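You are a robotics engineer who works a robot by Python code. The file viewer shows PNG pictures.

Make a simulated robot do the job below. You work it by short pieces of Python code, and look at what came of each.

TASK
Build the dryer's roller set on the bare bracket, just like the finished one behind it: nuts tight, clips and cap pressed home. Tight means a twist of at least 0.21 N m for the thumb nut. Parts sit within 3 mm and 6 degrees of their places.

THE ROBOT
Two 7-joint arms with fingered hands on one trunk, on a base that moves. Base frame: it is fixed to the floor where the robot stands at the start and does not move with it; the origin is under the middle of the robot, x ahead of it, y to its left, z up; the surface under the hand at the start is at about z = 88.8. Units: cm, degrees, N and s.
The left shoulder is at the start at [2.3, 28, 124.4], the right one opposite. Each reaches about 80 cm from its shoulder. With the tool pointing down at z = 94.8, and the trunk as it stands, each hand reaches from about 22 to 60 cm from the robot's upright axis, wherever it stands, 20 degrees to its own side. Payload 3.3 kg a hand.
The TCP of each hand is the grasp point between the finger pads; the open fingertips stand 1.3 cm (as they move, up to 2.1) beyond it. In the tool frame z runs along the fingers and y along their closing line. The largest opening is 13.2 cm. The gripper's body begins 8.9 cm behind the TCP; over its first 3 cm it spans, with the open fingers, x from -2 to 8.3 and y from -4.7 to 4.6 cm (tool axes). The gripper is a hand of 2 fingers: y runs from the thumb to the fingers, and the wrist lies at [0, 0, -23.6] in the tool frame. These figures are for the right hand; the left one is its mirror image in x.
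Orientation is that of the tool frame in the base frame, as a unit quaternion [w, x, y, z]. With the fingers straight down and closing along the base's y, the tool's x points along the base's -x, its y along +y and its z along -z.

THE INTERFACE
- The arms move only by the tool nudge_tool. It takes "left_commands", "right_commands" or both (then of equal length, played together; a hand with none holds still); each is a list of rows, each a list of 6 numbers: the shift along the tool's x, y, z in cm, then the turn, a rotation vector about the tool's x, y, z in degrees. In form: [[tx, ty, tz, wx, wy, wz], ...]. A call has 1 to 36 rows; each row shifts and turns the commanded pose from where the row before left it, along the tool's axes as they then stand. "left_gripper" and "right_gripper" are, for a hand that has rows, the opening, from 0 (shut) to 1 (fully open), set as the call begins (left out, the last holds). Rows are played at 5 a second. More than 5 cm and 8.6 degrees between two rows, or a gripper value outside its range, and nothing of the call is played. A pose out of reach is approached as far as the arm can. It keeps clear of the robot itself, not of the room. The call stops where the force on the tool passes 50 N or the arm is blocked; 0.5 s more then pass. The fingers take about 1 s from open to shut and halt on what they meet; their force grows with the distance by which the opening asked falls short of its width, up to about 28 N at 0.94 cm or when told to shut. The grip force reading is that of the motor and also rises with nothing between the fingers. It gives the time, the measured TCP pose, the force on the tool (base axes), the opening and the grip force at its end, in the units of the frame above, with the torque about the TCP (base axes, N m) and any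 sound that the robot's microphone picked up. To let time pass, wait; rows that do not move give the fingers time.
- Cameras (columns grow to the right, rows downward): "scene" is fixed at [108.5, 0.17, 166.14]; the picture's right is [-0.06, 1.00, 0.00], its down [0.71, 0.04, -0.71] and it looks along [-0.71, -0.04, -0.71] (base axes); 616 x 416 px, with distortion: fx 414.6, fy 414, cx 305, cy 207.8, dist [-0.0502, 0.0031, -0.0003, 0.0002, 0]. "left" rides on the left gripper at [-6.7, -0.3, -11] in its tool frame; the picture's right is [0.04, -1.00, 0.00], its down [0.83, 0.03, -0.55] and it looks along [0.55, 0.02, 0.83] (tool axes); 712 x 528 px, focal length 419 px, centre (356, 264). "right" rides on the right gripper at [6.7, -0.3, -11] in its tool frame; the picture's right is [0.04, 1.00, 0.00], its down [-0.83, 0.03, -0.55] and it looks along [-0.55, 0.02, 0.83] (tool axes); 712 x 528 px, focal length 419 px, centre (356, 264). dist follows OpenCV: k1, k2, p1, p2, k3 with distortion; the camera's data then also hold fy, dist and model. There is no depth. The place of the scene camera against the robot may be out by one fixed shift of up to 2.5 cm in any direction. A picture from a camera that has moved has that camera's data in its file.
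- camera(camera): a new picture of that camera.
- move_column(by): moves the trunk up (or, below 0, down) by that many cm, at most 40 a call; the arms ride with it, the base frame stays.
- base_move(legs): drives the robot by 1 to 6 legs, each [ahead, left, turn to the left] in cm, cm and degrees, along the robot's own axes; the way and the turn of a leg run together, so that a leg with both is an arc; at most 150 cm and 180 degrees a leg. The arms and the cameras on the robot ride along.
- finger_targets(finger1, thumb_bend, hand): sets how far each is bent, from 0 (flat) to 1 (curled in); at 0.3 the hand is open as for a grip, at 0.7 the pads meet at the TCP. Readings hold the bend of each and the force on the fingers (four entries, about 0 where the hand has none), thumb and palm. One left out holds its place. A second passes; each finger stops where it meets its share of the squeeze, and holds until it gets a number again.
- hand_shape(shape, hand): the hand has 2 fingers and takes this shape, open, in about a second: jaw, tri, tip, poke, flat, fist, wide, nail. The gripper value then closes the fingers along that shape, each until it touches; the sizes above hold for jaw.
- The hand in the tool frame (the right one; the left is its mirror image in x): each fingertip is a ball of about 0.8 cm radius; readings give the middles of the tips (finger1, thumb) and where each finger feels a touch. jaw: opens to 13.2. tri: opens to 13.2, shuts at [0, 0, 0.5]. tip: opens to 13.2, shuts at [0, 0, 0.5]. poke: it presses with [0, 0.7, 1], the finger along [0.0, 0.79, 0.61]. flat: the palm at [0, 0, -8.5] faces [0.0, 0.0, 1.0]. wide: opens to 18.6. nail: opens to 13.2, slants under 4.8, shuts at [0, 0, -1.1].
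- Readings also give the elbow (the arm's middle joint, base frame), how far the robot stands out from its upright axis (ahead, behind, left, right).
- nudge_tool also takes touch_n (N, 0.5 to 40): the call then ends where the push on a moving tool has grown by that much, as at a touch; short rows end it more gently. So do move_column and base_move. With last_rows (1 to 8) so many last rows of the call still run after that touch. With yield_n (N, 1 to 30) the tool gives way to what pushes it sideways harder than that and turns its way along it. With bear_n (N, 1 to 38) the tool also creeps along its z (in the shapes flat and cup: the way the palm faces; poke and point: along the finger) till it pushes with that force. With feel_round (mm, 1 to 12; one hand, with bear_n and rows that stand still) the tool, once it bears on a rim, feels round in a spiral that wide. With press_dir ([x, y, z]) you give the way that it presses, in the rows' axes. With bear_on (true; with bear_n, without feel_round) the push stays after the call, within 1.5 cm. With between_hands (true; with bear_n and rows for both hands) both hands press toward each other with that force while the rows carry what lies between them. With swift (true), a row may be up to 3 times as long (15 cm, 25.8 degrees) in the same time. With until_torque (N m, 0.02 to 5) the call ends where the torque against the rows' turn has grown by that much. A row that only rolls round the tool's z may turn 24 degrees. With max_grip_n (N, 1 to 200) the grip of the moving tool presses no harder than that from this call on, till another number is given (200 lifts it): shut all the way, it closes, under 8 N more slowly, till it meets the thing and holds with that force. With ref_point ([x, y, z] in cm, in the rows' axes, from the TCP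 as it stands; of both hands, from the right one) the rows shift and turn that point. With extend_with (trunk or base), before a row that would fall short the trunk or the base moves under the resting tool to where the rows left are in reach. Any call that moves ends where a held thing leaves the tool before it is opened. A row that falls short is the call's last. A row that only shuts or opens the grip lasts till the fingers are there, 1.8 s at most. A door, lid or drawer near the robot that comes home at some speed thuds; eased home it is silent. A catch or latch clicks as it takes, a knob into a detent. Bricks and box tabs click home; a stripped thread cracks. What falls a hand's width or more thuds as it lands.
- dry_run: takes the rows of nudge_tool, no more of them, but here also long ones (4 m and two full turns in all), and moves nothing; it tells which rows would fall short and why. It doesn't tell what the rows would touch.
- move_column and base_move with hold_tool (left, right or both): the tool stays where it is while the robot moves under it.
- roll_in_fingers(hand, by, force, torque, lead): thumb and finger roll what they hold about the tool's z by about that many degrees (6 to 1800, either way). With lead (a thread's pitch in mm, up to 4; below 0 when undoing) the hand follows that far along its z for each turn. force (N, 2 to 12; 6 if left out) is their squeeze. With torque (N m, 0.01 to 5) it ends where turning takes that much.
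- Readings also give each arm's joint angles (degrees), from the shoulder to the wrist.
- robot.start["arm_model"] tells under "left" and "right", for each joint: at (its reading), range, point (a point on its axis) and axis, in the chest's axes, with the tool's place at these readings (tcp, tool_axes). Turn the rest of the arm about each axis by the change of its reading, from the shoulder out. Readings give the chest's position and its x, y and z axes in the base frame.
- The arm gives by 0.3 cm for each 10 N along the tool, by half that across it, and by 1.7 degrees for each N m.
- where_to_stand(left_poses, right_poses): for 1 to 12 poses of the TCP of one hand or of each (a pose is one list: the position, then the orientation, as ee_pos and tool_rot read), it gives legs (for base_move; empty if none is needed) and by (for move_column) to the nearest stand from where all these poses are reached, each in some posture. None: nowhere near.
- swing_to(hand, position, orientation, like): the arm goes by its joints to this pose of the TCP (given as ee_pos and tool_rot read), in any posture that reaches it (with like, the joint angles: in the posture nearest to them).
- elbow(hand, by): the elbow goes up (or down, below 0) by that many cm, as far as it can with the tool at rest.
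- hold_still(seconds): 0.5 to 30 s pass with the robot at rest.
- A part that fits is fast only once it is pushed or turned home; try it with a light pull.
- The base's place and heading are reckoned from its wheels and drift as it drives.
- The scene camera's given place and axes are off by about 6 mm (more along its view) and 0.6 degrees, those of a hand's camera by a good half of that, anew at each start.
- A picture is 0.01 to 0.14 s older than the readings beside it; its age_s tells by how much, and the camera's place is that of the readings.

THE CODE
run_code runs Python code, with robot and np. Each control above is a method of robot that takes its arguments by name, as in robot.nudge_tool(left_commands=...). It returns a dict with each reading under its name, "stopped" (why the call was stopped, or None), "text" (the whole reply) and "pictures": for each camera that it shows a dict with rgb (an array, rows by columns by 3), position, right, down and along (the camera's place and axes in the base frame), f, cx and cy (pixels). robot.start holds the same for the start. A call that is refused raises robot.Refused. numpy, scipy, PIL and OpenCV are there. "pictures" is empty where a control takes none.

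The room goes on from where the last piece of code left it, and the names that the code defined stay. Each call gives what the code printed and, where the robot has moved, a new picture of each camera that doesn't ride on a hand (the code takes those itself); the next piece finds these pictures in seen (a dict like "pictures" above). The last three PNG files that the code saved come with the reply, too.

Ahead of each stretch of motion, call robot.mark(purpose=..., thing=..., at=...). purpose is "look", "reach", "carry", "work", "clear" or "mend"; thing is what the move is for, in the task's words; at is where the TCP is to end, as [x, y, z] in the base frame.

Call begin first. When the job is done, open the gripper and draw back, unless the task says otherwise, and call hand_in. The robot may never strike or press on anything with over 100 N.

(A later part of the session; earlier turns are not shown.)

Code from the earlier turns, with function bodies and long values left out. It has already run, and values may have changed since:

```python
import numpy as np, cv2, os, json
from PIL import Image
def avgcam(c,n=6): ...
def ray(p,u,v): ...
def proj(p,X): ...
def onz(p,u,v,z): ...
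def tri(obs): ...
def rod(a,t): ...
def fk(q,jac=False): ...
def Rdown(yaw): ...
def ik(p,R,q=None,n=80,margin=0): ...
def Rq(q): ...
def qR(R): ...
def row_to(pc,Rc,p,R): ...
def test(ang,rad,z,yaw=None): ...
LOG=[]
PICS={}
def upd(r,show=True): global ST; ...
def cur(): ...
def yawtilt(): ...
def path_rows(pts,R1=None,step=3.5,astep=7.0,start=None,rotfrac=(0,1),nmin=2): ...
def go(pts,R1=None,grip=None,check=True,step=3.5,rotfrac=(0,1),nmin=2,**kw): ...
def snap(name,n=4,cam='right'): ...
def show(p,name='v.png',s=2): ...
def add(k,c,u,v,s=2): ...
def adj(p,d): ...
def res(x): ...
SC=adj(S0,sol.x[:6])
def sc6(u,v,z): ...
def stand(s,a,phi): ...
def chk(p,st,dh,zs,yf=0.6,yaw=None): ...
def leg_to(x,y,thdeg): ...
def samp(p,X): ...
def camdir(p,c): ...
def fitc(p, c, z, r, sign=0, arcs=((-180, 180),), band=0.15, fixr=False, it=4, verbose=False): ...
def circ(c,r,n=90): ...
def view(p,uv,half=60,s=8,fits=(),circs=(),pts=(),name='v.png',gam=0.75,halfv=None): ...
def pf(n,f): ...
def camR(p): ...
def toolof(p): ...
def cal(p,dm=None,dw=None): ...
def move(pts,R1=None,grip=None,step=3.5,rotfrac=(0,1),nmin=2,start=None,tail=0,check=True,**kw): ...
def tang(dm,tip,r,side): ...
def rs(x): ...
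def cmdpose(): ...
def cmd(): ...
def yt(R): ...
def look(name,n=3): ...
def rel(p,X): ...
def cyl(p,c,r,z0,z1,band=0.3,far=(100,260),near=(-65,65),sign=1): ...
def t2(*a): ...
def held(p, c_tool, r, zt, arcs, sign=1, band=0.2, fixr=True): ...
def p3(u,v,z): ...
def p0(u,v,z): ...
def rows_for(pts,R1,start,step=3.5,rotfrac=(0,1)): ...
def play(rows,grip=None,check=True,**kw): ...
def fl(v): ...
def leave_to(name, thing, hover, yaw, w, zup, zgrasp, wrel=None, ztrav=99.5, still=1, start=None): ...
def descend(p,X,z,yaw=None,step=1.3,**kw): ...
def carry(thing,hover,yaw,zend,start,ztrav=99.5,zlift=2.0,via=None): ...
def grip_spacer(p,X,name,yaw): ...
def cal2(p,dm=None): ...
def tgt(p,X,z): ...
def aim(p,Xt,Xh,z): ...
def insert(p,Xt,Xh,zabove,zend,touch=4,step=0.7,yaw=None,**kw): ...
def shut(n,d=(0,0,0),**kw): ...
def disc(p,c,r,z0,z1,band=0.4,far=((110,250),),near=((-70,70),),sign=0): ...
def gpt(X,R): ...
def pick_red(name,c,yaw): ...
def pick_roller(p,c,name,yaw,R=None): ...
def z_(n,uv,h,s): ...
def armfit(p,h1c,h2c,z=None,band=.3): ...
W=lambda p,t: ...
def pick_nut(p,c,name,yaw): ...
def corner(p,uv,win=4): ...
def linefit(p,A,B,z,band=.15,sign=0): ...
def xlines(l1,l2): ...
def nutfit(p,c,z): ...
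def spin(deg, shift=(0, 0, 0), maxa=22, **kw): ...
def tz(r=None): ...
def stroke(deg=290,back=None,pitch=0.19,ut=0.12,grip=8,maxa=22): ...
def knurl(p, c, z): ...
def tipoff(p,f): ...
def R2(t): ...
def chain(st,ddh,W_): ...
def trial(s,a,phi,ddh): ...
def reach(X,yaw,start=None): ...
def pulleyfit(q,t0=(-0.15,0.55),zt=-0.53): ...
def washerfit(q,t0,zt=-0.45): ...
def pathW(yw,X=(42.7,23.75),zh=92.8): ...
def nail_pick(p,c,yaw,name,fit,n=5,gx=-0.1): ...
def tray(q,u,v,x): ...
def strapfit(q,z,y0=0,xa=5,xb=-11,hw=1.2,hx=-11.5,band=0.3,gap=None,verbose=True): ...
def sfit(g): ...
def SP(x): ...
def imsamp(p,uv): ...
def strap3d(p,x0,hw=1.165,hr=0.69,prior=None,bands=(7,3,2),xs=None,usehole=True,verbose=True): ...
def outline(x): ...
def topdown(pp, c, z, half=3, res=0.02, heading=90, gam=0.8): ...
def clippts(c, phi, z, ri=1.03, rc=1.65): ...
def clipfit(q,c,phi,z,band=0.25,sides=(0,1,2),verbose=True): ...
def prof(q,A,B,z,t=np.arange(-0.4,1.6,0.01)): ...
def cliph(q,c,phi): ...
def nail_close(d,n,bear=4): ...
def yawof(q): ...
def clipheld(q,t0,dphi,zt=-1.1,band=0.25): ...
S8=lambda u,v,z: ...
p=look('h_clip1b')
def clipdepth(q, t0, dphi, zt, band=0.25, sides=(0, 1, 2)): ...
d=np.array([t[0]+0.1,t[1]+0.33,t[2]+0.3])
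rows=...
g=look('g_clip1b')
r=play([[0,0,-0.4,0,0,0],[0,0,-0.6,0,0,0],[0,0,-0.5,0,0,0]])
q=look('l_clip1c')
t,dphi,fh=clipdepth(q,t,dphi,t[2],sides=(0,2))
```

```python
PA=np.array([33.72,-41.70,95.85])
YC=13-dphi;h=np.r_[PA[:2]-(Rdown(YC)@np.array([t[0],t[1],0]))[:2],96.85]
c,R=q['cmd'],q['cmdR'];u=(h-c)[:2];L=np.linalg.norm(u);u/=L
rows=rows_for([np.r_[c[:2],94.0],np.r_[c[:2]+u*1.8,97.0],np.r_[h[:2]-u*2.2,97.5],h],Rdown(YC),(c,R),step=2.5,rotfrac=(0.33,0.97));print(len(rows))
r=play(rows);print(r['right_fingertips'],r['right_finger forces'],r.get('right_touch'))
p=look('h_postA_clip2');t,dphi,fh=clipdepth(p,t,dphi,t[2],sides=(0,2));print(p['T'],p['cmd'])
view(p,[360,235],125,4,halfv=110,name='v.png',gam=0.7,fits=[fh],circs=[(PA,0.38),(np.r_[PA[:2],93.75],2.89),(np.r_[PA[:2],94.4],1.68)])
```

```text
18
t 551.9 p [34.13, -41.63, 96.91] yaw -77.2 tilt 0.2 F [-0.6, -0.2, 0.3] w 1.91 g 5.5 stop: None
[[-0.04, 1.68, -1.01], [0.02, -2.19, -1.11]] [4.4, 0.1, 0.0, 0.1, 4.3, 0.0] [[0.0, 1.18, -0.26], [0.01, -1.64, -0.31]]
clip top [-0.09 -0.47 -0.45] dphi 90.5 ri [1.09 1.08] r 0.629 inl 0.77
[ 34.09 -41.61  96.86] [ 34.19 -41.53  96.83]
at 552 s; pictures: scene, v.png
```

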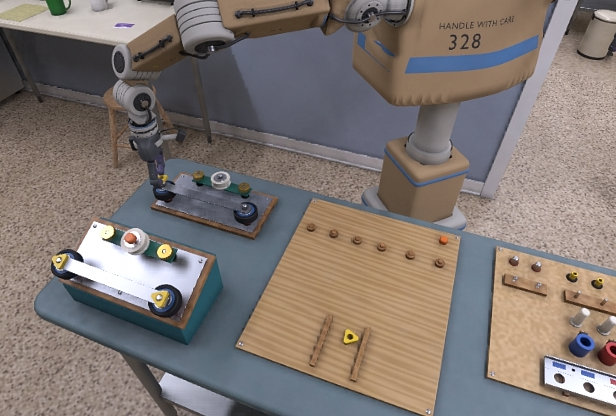

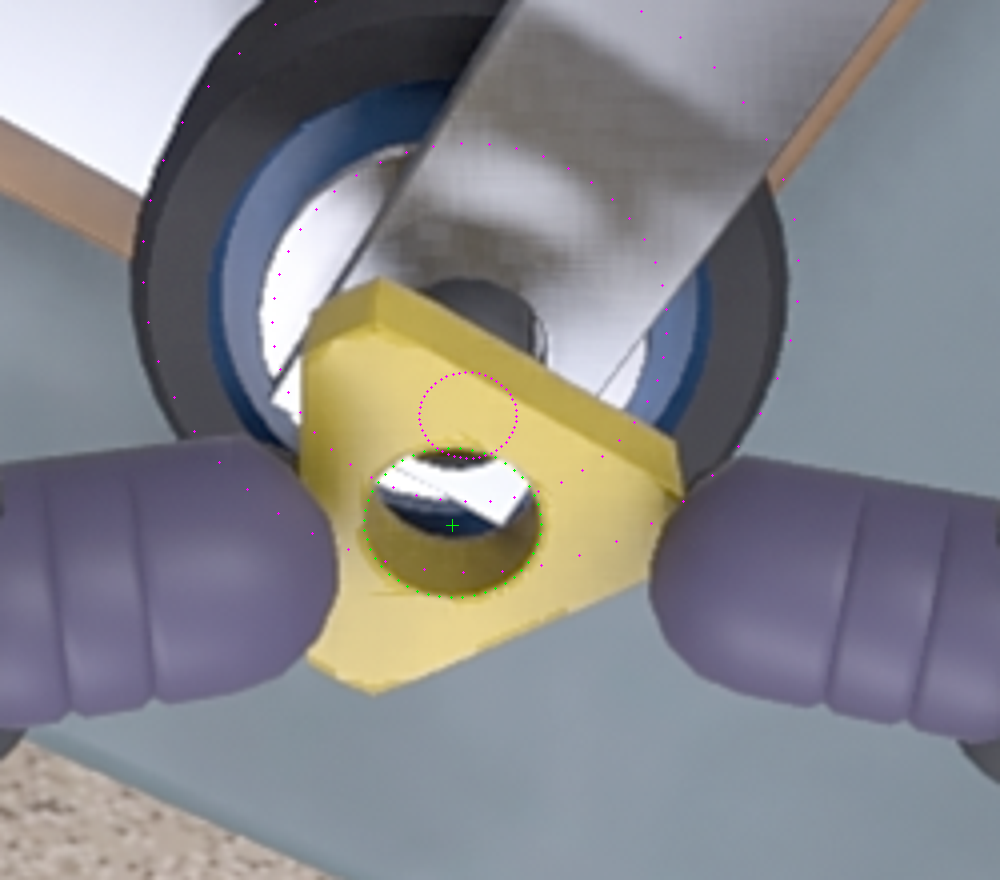

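```python
fr=fitc(p,PA,93.75,2.89,band=0.2,arcs=((-100,-45),(60,95)),sign=1,fixr=True);print('roller',rel(p,fr['c']),fr['inl'])
fr2=fitc(p,PA,93.75,2.89,band=0.2,arcs=((-100,-60),(60,100)),sign=1,fixr=True);print('roller',rel(p,fr2['c']),fr2['inl'])
fs=fitc(p,PA,94.7,0.69,band=0.15,arcs=((-25,75),),sign=1,fixr=True);print('strap hole',rel(p,fs['c']),fs['inl'])
fs2=fitc(p,PA,94.7,0.69,band=0.15,arcs=((-75,25),),sign=1,fixr=True);print('strap hole',rel(p,fs2['c']),fs2['inl'])
ft=fitc(p,PA,95.65,0.6,band=0.12,arcs=((155,205),),sign=1,fixr=True);print('post shoulder',rel(p,ft['c']),ft['inl'])
print('prior',rel(p,PA),'held',t)
view(p,[352,222],42,12,name='v.png',gam=0.8,fits=[fs2,ft])
m=cal2(PICS['m_clip1']);g1=fitc(m,PA,95.65,0.6,band=0.15,arcs=((100,260),),sign=0,fixr=True);g2=fitc(m,PA,94.7,0.69,band=0.15,arcs=((-90,90),),sign=0,fixr=True);g3=fitc(m,PA,93.75,2.89,band=0.2,arcs=((-110,110),),sign=1,fixr=True)
pf('post',g1);pf('strap hole',g2);pf('roller',g3);view(m,g1['uv']-[0,10],42,12,name='v2.png',fits=[g1,g2])
```

```text
roller [-0.1  -0.46  3.11] 0.782608695652174
roller [-0.09 -0.47  3.11] 0.8
strap hole [-0.05 -0.42  2.16] 0.8
strap hole [-0.05 -0.4   2.16] 0.96
post shoulder [-0.01 -0.48  1.21] 1.0
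prior [-0.01 -0.38  1.01] held [-0.09 -0.47 -0.45]
post [ 33.68 -41.63  95.65] r 0.600 inl 1.00
strap hole [ 33.73 -41.64  94.7 ] r 0.690 inl 0.96
roller [ 33.44 -41.54  93.75] r 2.890 inl 0.38
at 552 s; pictures: v.png, v2.png
```

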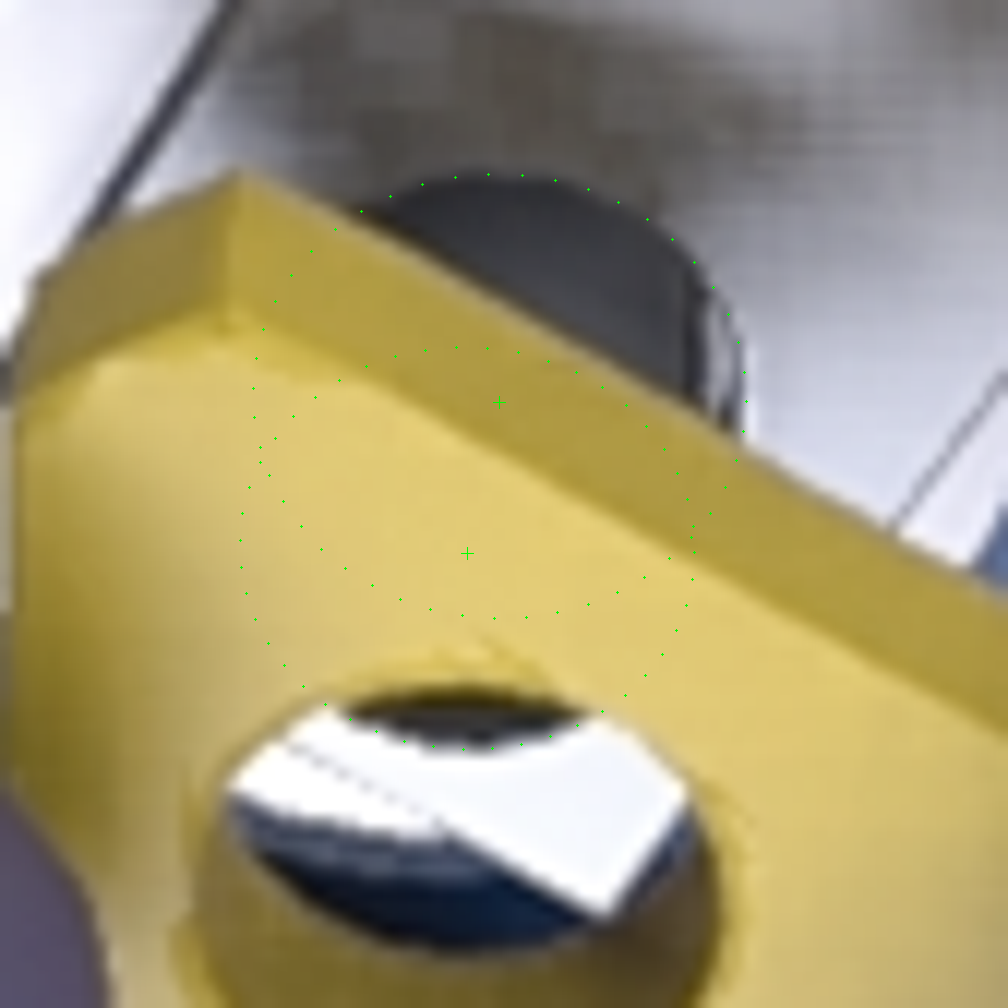

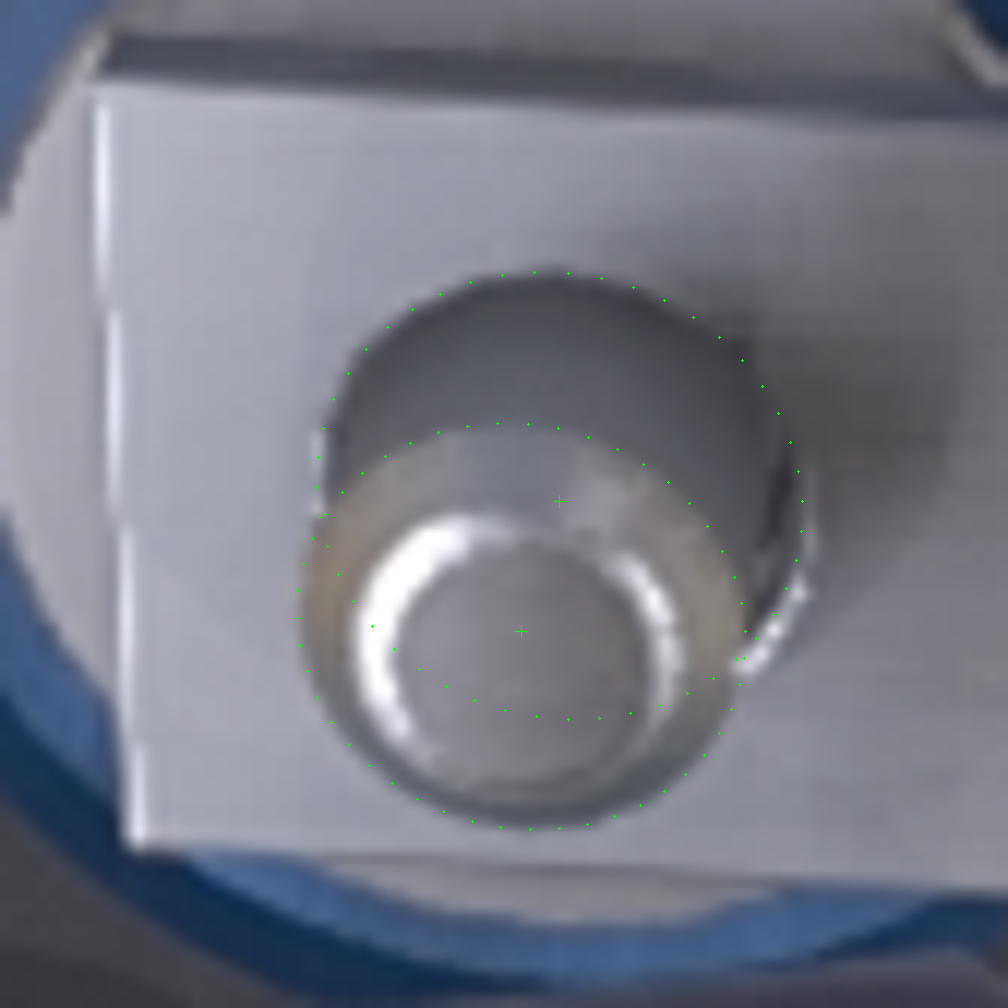

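```python
robot.mark(purpose='work',thing='yellow clip',at=[34.1,-41.6,95.0])
rows=[[0.04,0,0.35,0,0,0]]+[[0,0,0.25,0,0,0]]*7
r=play(rows,touch_n=6);print(r['right_fingertips'],r['right_finger forces'],r.get('right_touch'));print([l for l in r['text'].split('\n') if 'sound' in l or 'click' in l or 'heard' in l])
p=look('s_postA_clip');t,dphi,fh=clipdepth(p,t,dphi,t[2],sides=(0,2));print(p['T'],p['cmd'])
view(p,[360,245],125,4,halfv=100,name='v.png',gam=0.7)
```

```text
t 554.4 p [34.11, -41.52, 95.07] yaw -77.2 tilt 0.2 F [-0.2, 2.4, 2.7] w 1.96 g 4.6 stop: stopped in row 8 (right hand): the force on the tool changed by as much as was asked; the commanded pose now lies on the row's line, as far along as the tool got
[[0.01, 1.7, -1.05], [0.02, -2.19, -1.11]] [5.4, 0.1, 0.1, 0.0, 6.3, 0.0] [[-0.01, 1.17, -0.34], [-0.16, -1.61, -0.3]]
[]
clip top [ 0.06 -0.51 -0.74] dphi 90.2 ri [1.08 1.05] r 0.645 inl 0.82
[ 34.05 -41.52  95.05] [ 34.17 -41.52  95.  ]
at 554 s; pictures: scene, v.png
```

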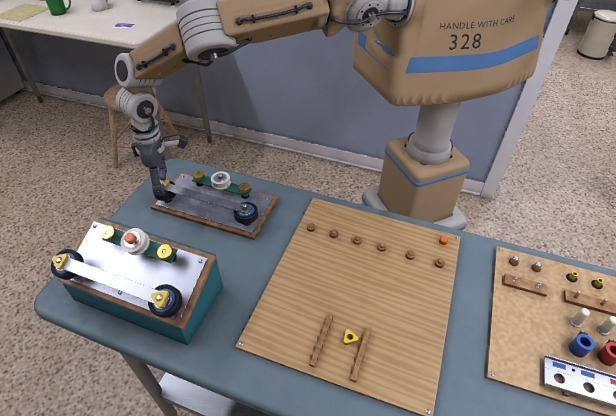

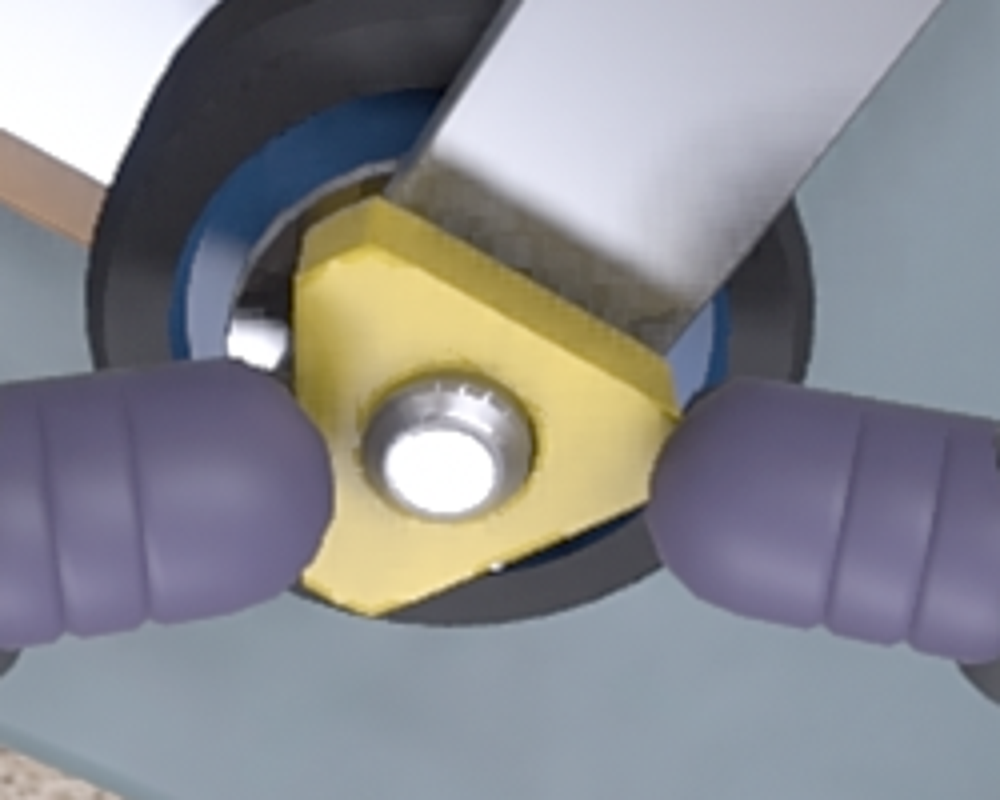

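```python
def extra(r):
    ls=[l for l in r['text'].split('\n') if not l.startswith(('left_','right_','time','trunk','robot x','stands','chest','right joints'))];print(ls)
extra(LOG[-1])
r=play([[0,0,0.1,0,0,0]]*6,touch_n=11,max_grip_n=8);print(r['right_fingertips'],r['right_finger forces'],r.get('right_touch'));extra(r)
p2=look('p1_postA_clip');print(p2['T'],p2['cmd'])
view(p2,[360,245],125,4,halfv=100,name='v.png',gam=0.7)
```

```text
["stopped in row 8 (right hand): the force on the tool changed by as much as was asked; the commanded pose now lies on the row's line, as far along as the tool got"]
t 555.8 p [34.02, -41.62, 94.89] yaw -77.2 tilt 0.4 F [-1.3, 1.7, 9.9] w 1.92 g 8.4 stop: None
[[-0.09, 1.63, -1.15], [-0.02, -2.02, -1.15]] [9.4, 0.0, 0.0, 0.0, 12.2, 0.1] [[-0.03, 1.18, -0.4], [0.04, -1.59, -0.41]]
[]
[ 34.05 -41.53  94.7 ] [ 34.11 -41.46  94.38]
at 556 s; pictures: scene, v.png
```

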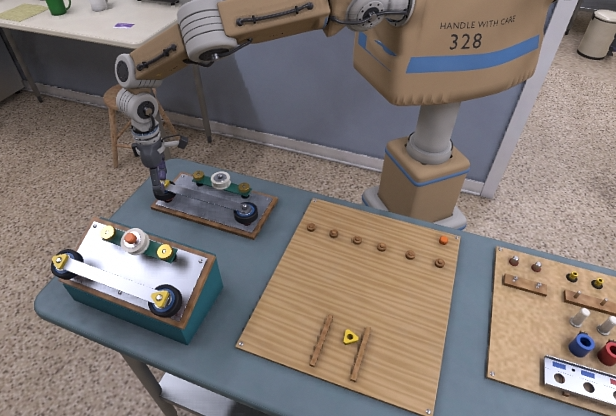

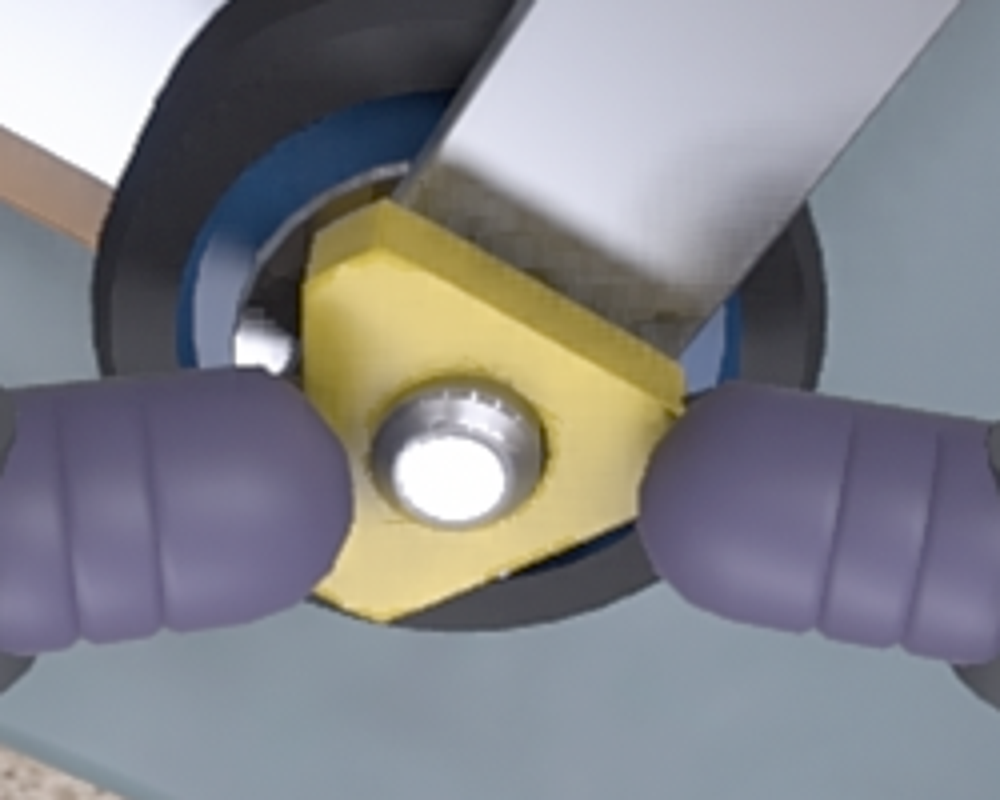

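```python
keys=set()
for l in LOG:
    for k in l:
        if not k.startswith(('left_','right_','stopped in')): keys.add(k)
print(keys)
for l in LOG:
    for s in l.get('text','').split('\n'):
        if any(w in s.lower() for w in ('sound','click','thud','heard','microphone')): print(l['time'],s)
# heights in the last picture, each from its own known size
q=p2
def strapz(q,z,x0=2.3,x1=5.2):
    e=np.array([np.cos(np.radians(73)),np.sin(np.radians(73))]);n=np.array([-e[1],e[0]]);c=np.array([33.72,-41.66])
    l1=linefit(q,c+e*1.6+n*1.16,c+e*4.5+n*1.16,z,band=0.25,sign=0);l2=linefit(q,c+e*1.6-n*1.16,c+e*4.5-n*1.16,z,band=0.25,sign=0)
    m=c+e*3;return l1,l2,abs(np.cross(np.r_[l1[1],0],np.r_[m-l1[0],0])[2])+abs(np.cross(np.r_[l2[1],0],np.r_[m-l2[0],0])[2])
print('strap width at 94.7',strapz(q,94.7)[2])
fh=fitc(q,W(q,[-0.05,-0.42,-0.55]),q['T'][2]+0.55,0.63,band=0.1,sign=1);pf('hole',fh)
ft=fitc(q,fh['c'],q['T'][2]+0.9,0.38,band=0.1,sign=-1);pf('tip',ft)
view(q,[360,235],70,8,halfv=60,name='v.png',gam=0.9,fits=[fh,ft])
pp=PICS['r1'];Image.fromarray(np.hstack([view(pp,u,40,8,name=None) for u in ([128,432],[358,478])])).save('v2.png')
```

```text
{'chest position', 'trunk travel left (down, up)', 'stopped', 'robot x, y, heading', 'chest axes', "right joints allow a turn about the tool's z of", 'time', 'text', 'strokes', 'stands out', 'fingers rolled'}
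strap width at 94.7 2.26733609073964
hole [ 33.65 -41.73  95.25] r 0.667 inl 0.82
tip [ 33.62 -41.72  95.6 ] r 0.353 inl 0.78
at 556 s; pictures: v.png, v2.png
```

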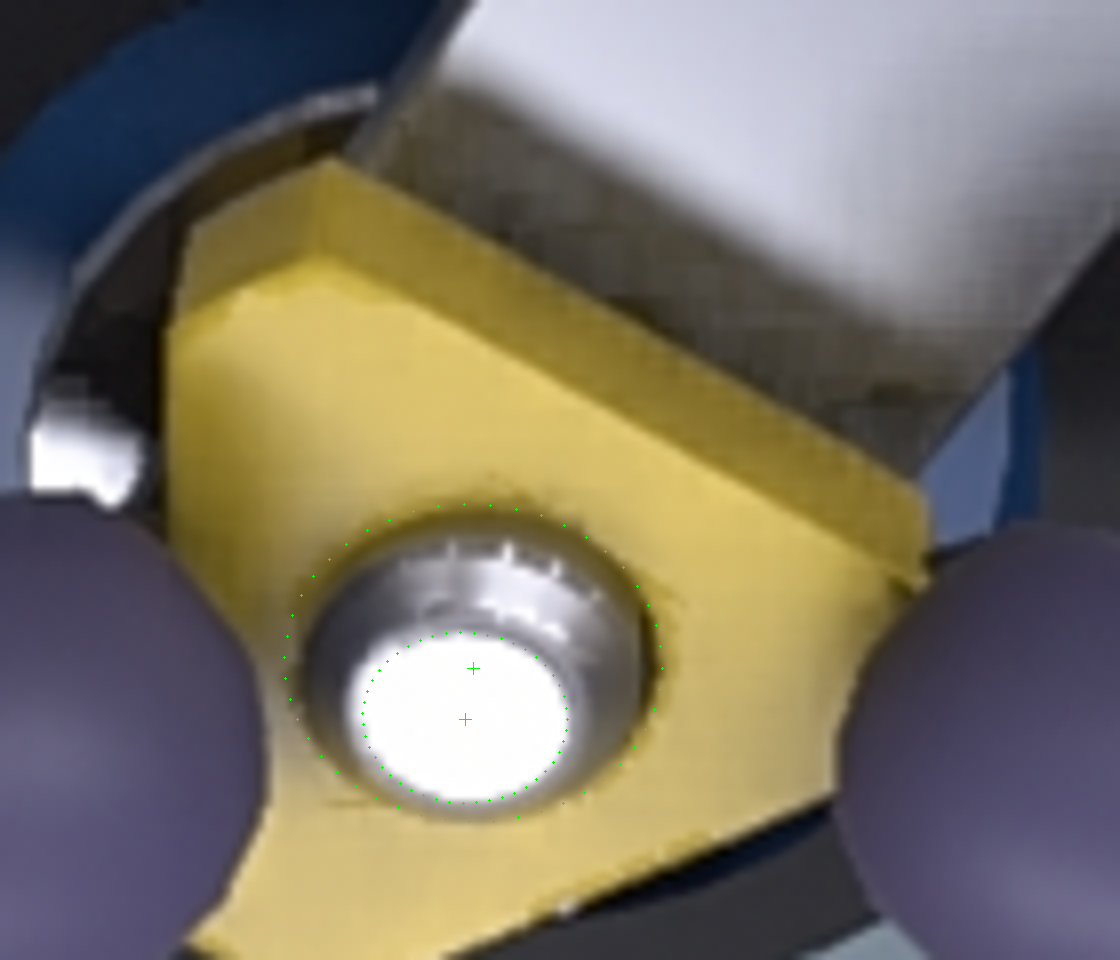

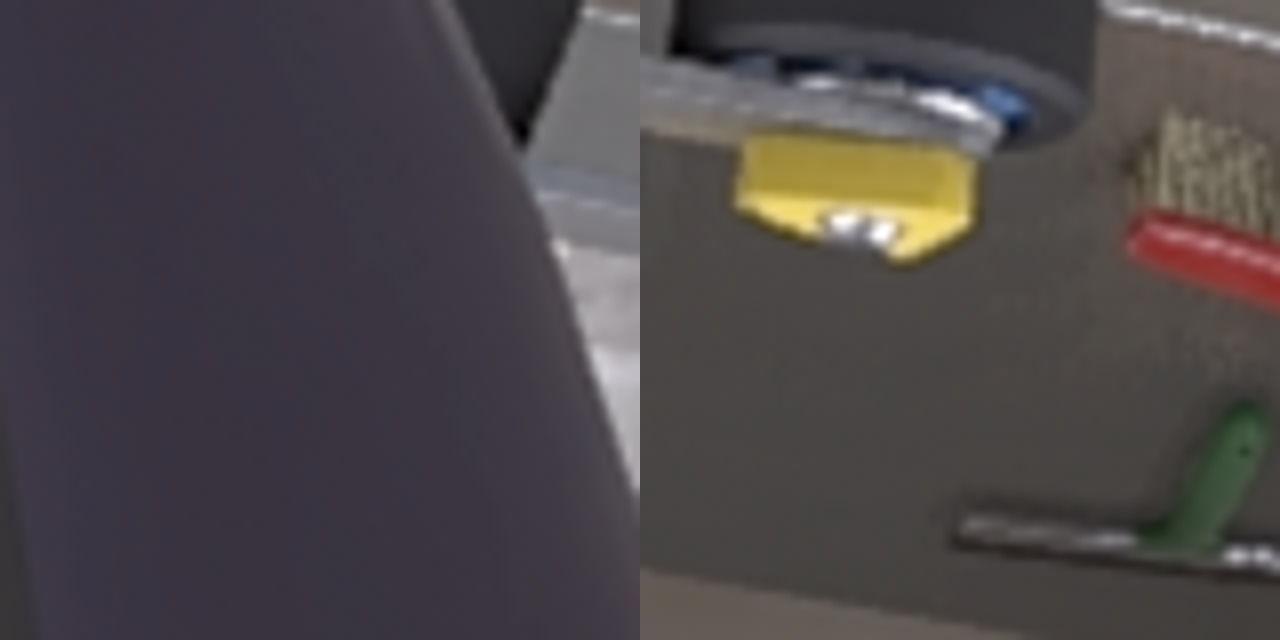

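```python
r=play([[0,0,0.12,0,0,0]]*4+[[0]*6]*2,touch_n=12);print(r['right_fingertips'],r['right_finger forces'],r.get('right_touch'));extra(r)
p3=look('p2_postA_clip');print(p3['T'],p3['cmd'])
view(p3,[360,235],70,8,halfv=60,name='v.png',gam=0.9)
```

```text
t 557.5 p [34.12, -41.82, 94.13] yaw -77.2 tilt 0.2 F [-1.5, -3.9, 4.5] w 1.48 g 8.1 stop: None
[[0.05, 1.12, -1.33], [0.0, -1.68, -1.3]] [0.0, 0.1, 0.0, 0.0, 0.1, 0.0] None
[]
[ 34.1  -41.65  93.92] [ 34.12 -41.54  93.84]
at 558 s; pictures: scene, v.png
```

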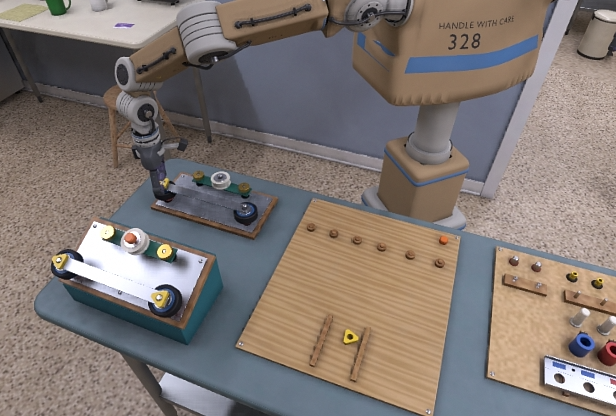

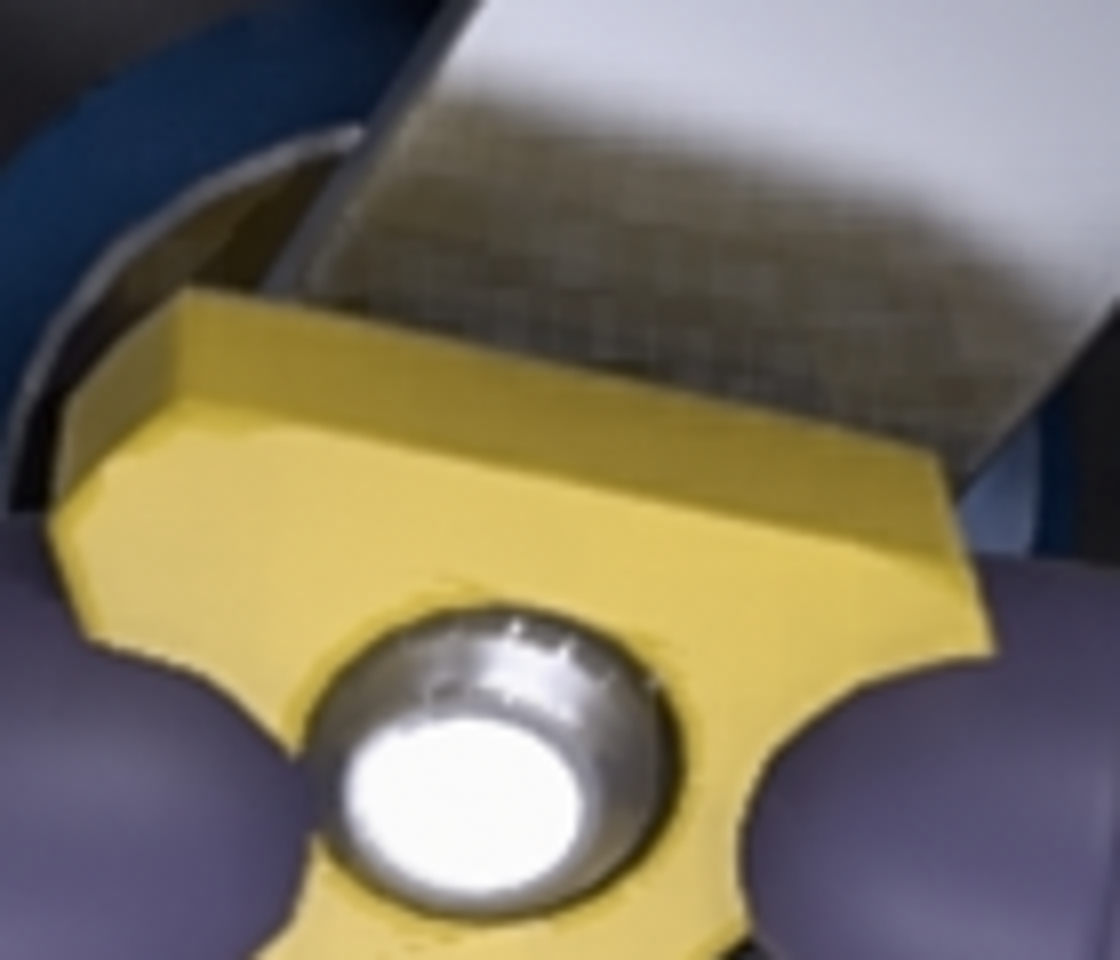

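```python
r=upd(robot.hold_still(seconds=0.5));print(r['right_fingertips'],r['right_finger forces'],r.get('right_touch'),r['right_mean force'],r['right_wrist_torque']);extra(r)
p3=look('p3_postA_clip');print(p3['T'],p3['cmd'])
view(p3,[360,255],125,4,halfv=100,name='v.png',gam=0.7)
sc=robot.camera(camera='scene')['pictures']['scene'];Image.fromarray(sc['rgb'][150:220,130:210]).resize((960,840),Image.BICUBIC).save('v3.png')
```

```text
t 558.6 p [34.09, -41.8, 94.21] yaw -77.1 tilt 0.4 F [-1.8, -7.9, 2.7] w 1.18 g 8.0 stop: None
[[-0.03, 1.08, -1.32], [-0.04, -1.63, -1.31]] [5.0, 0.1, 0.0, 0.0, 11.5, 0.0] [[0.1, 0.64, -1.31], [0.17, -1.32, -1.12]] [-1.51, -7.58, 5.0] [0.2, 0.02, 0.05]
[]
[ 34.02 -41.77  94.12] [ 34.06 -41.5   93.88]
at 560 s; pictures: scene, v.png, v3.png
```

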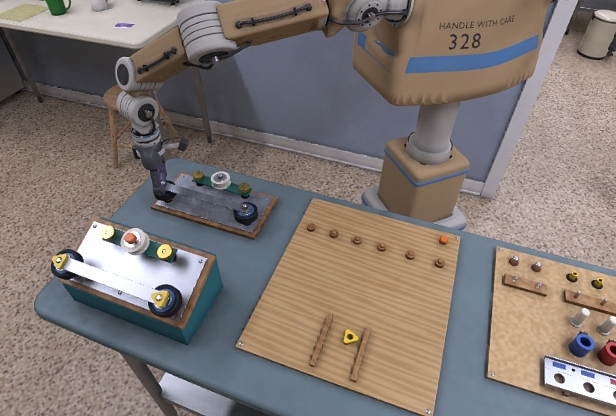

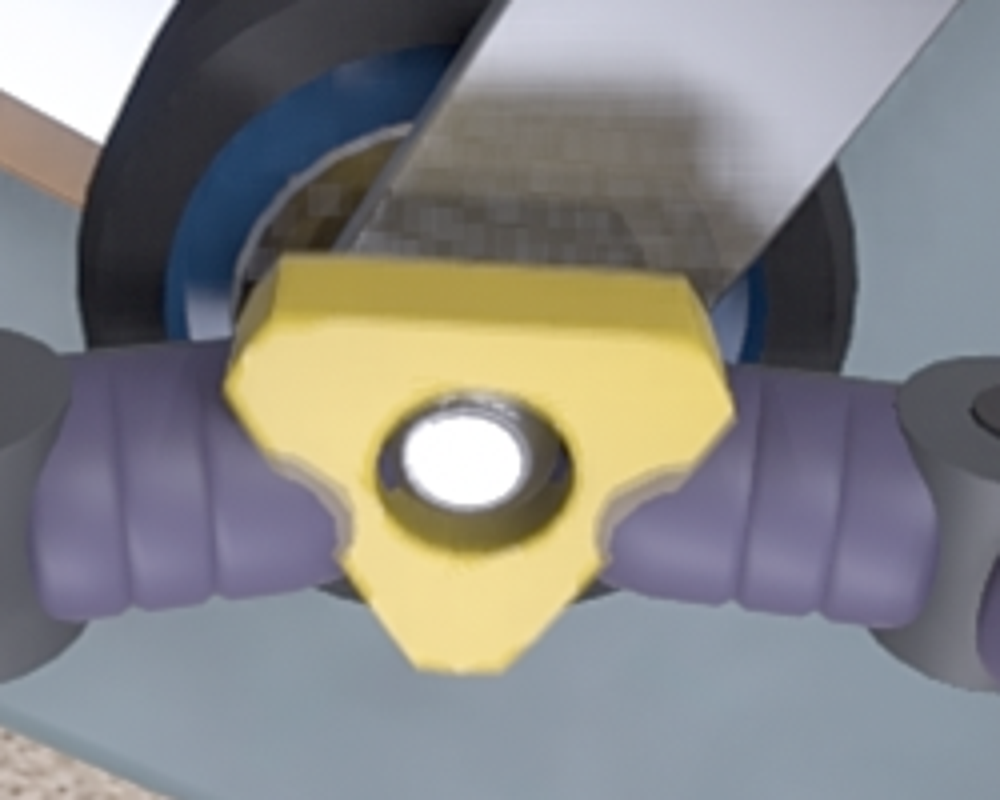

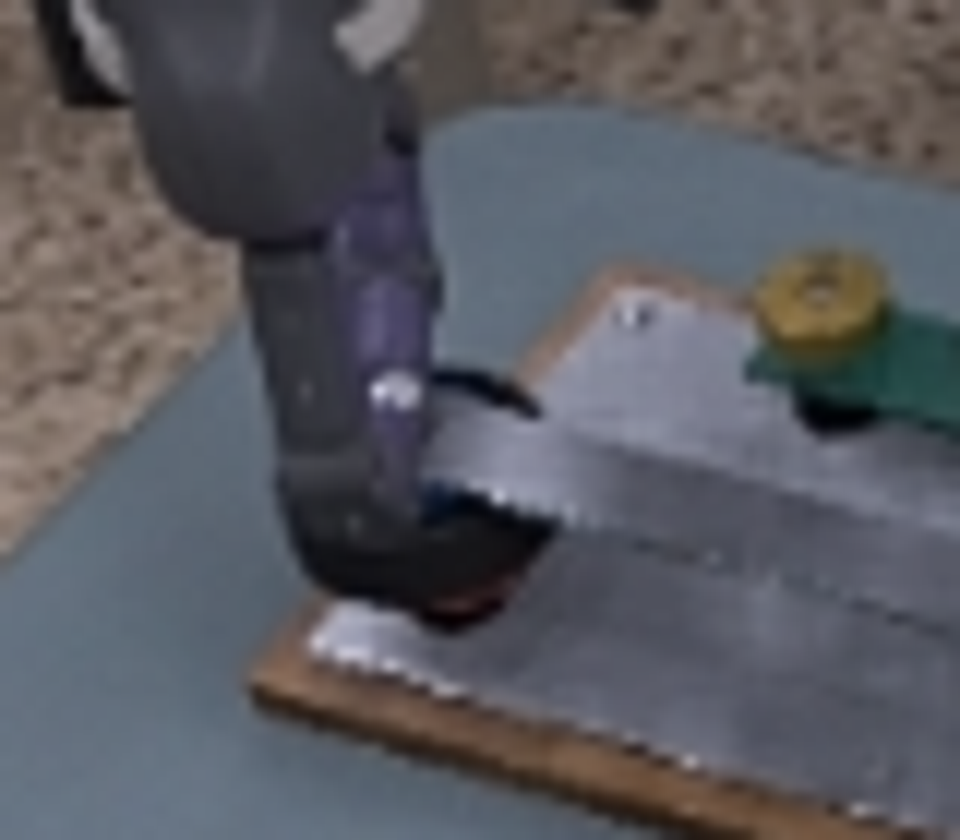

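```python
p3=look('p4_postA_clip');show(p3,'v.png',1.5)
sc=robot.camera(camera='scene')['pictures']['scene'];show(sc,'v2.png',2.2)
l=robot.camera(camera='left')['pictures']['left'];show(l,'v3.png',1.3)
```

```text
at 561 s; pictures: scene, v.png, v2.png, v3.png
```

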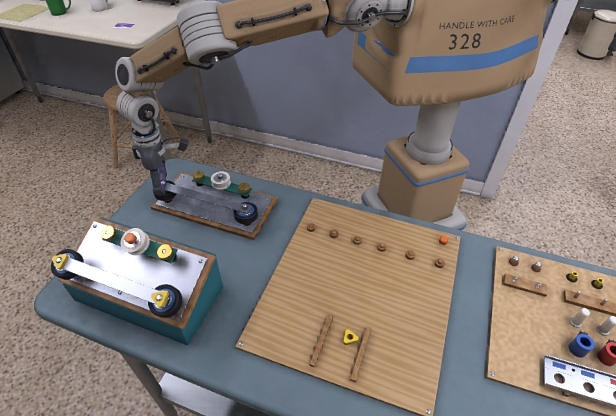

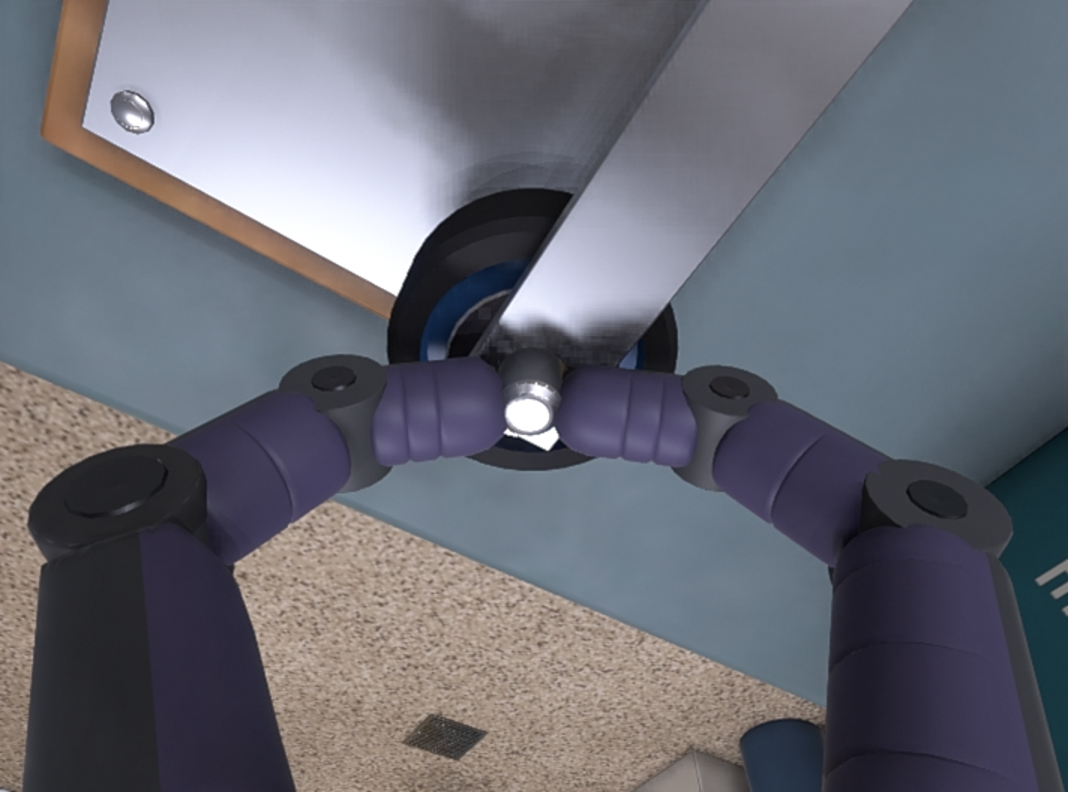

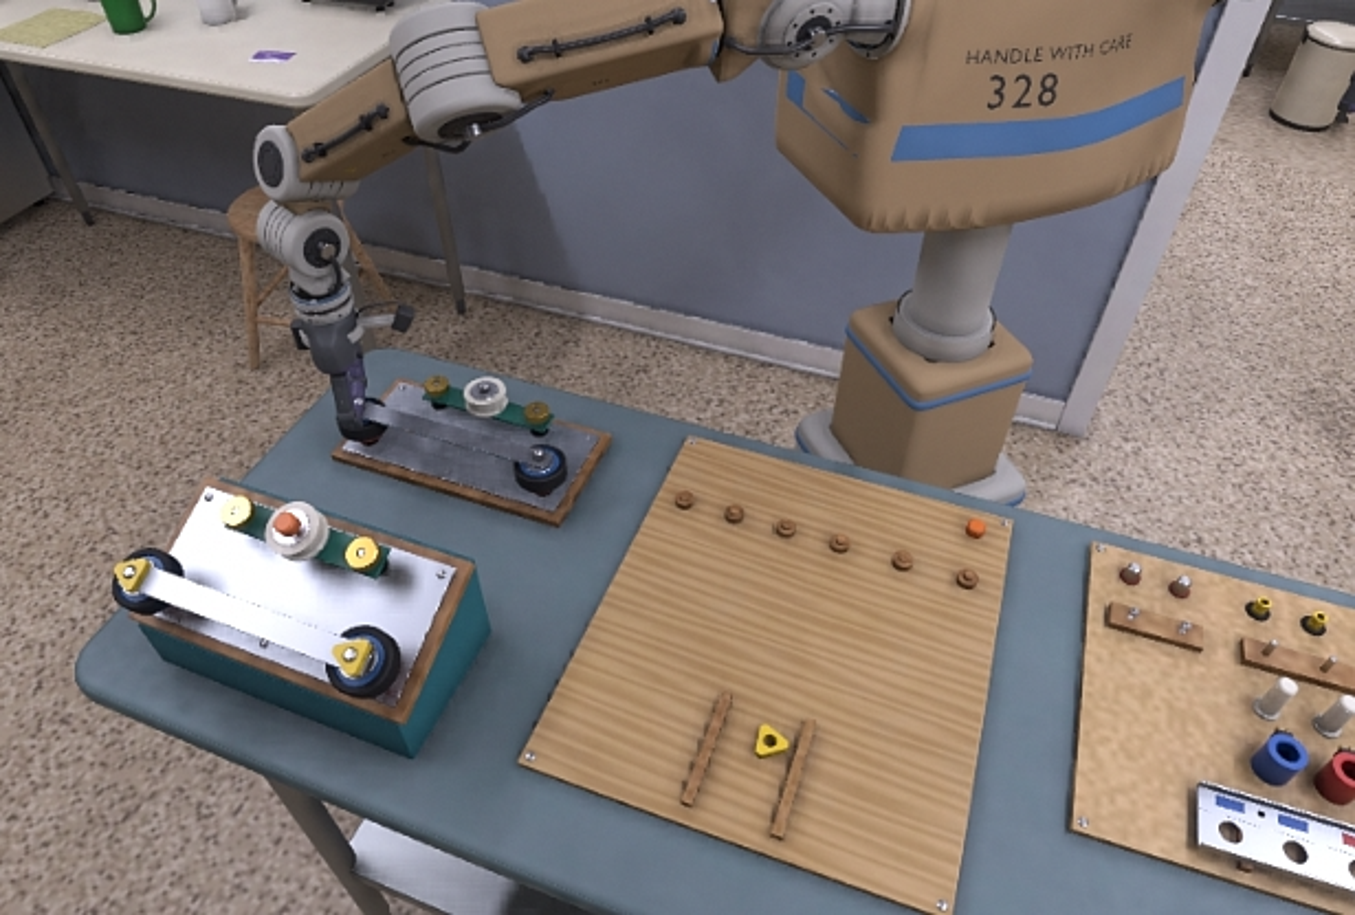

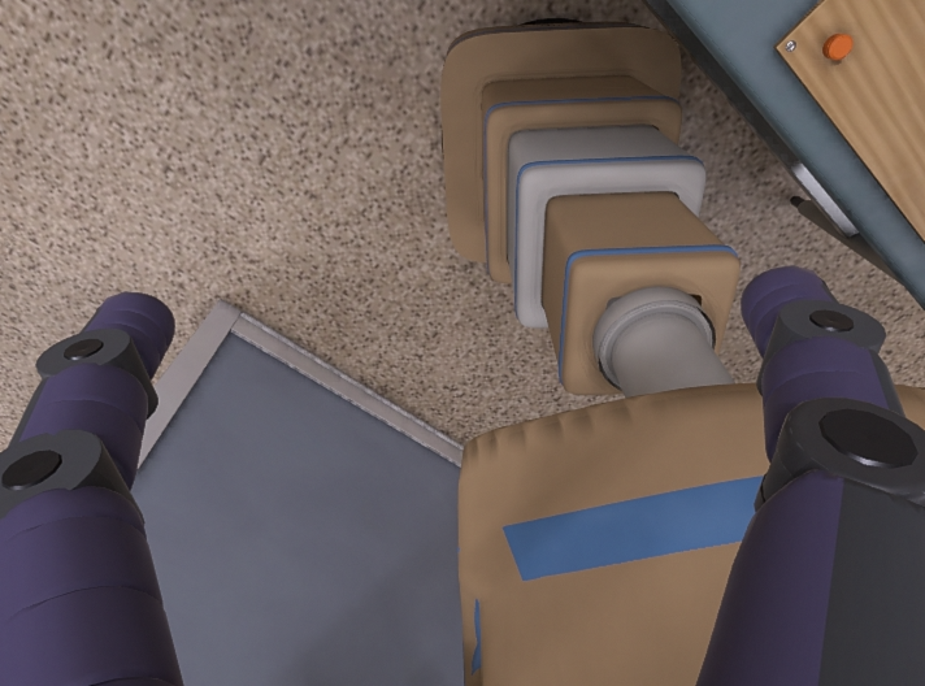

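```python
def avgpic(cam,n=8):
    ims=[robot.camera(camera=cam)['pictures'][cam] for i in range(n)];s=dict(ims[-1]);s['rgb']=np.mean([i['rgb'] for i in ims],0).round().astype(np.uint8);return s
sc=avgpic('scene',10);rc=avgpic('right',6);lc=avgpic('left',6)
def yellow(pp,thr=0.45,vmin=50):
    hsv=cv2.cvtColor(pp['rgb'],cv2.COLOR_RGB2HSV).astype(float);m=((hsv[...,0]>=20)&(hsv[...,0]<=34)&(hsv[...,1]>thr*255)&(hsv[...,2]>vmin)).astype(np.uint8)
    n,lab,st,ce=cv2.connectedComponentsWithStats(m);return [(np.round(ce[i]).astype(int).tolist(),int(st[i,4])) for i in range(1,n)]
print('scene',yellow(sc,0.38));print('right',yellow(rc,0.38));print('left',yellow(lc,0.38))
r=robot.camera(camera='scene');print({k:v for k,v in r.items() if k!='pictures'})
d=np.abs(sc['rgb'].astype(float)-SC['rgb'].astype(float)*(sc['rgb'].mean()/SC['rgb'].mean())).max(2)
Image.fromarray(np.clip(d*4,0,255).astype(np.uint8)).resize((1355,915),Image.BICUBIC).save('v.png')
Image.fromarray(sc['rgb'][100:330,0:260]).resize((1300,1150),Image.BICUBIC).save('v2.png')
a=cal2(PICS['p3_postA_clip']);show(a,'v3.png',1.5)
```

```text
scene [([195, 173], 3), ([199, 176], 34), ([244, 188], 54), ([114, 231], 7), ([108, 238], 10), ([165, 252], 143), ([63, 253], 1), ([60, 261], 131), ([573, 275], 52), ([599, 282], 56), ([160, 298], 154), ([350, 337], 174)]
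right []
left []
{'stopped': None, 'text': 'taken', 'taken': ''}
at 561 s; pictures: v.png, v2.png, v3.png
```

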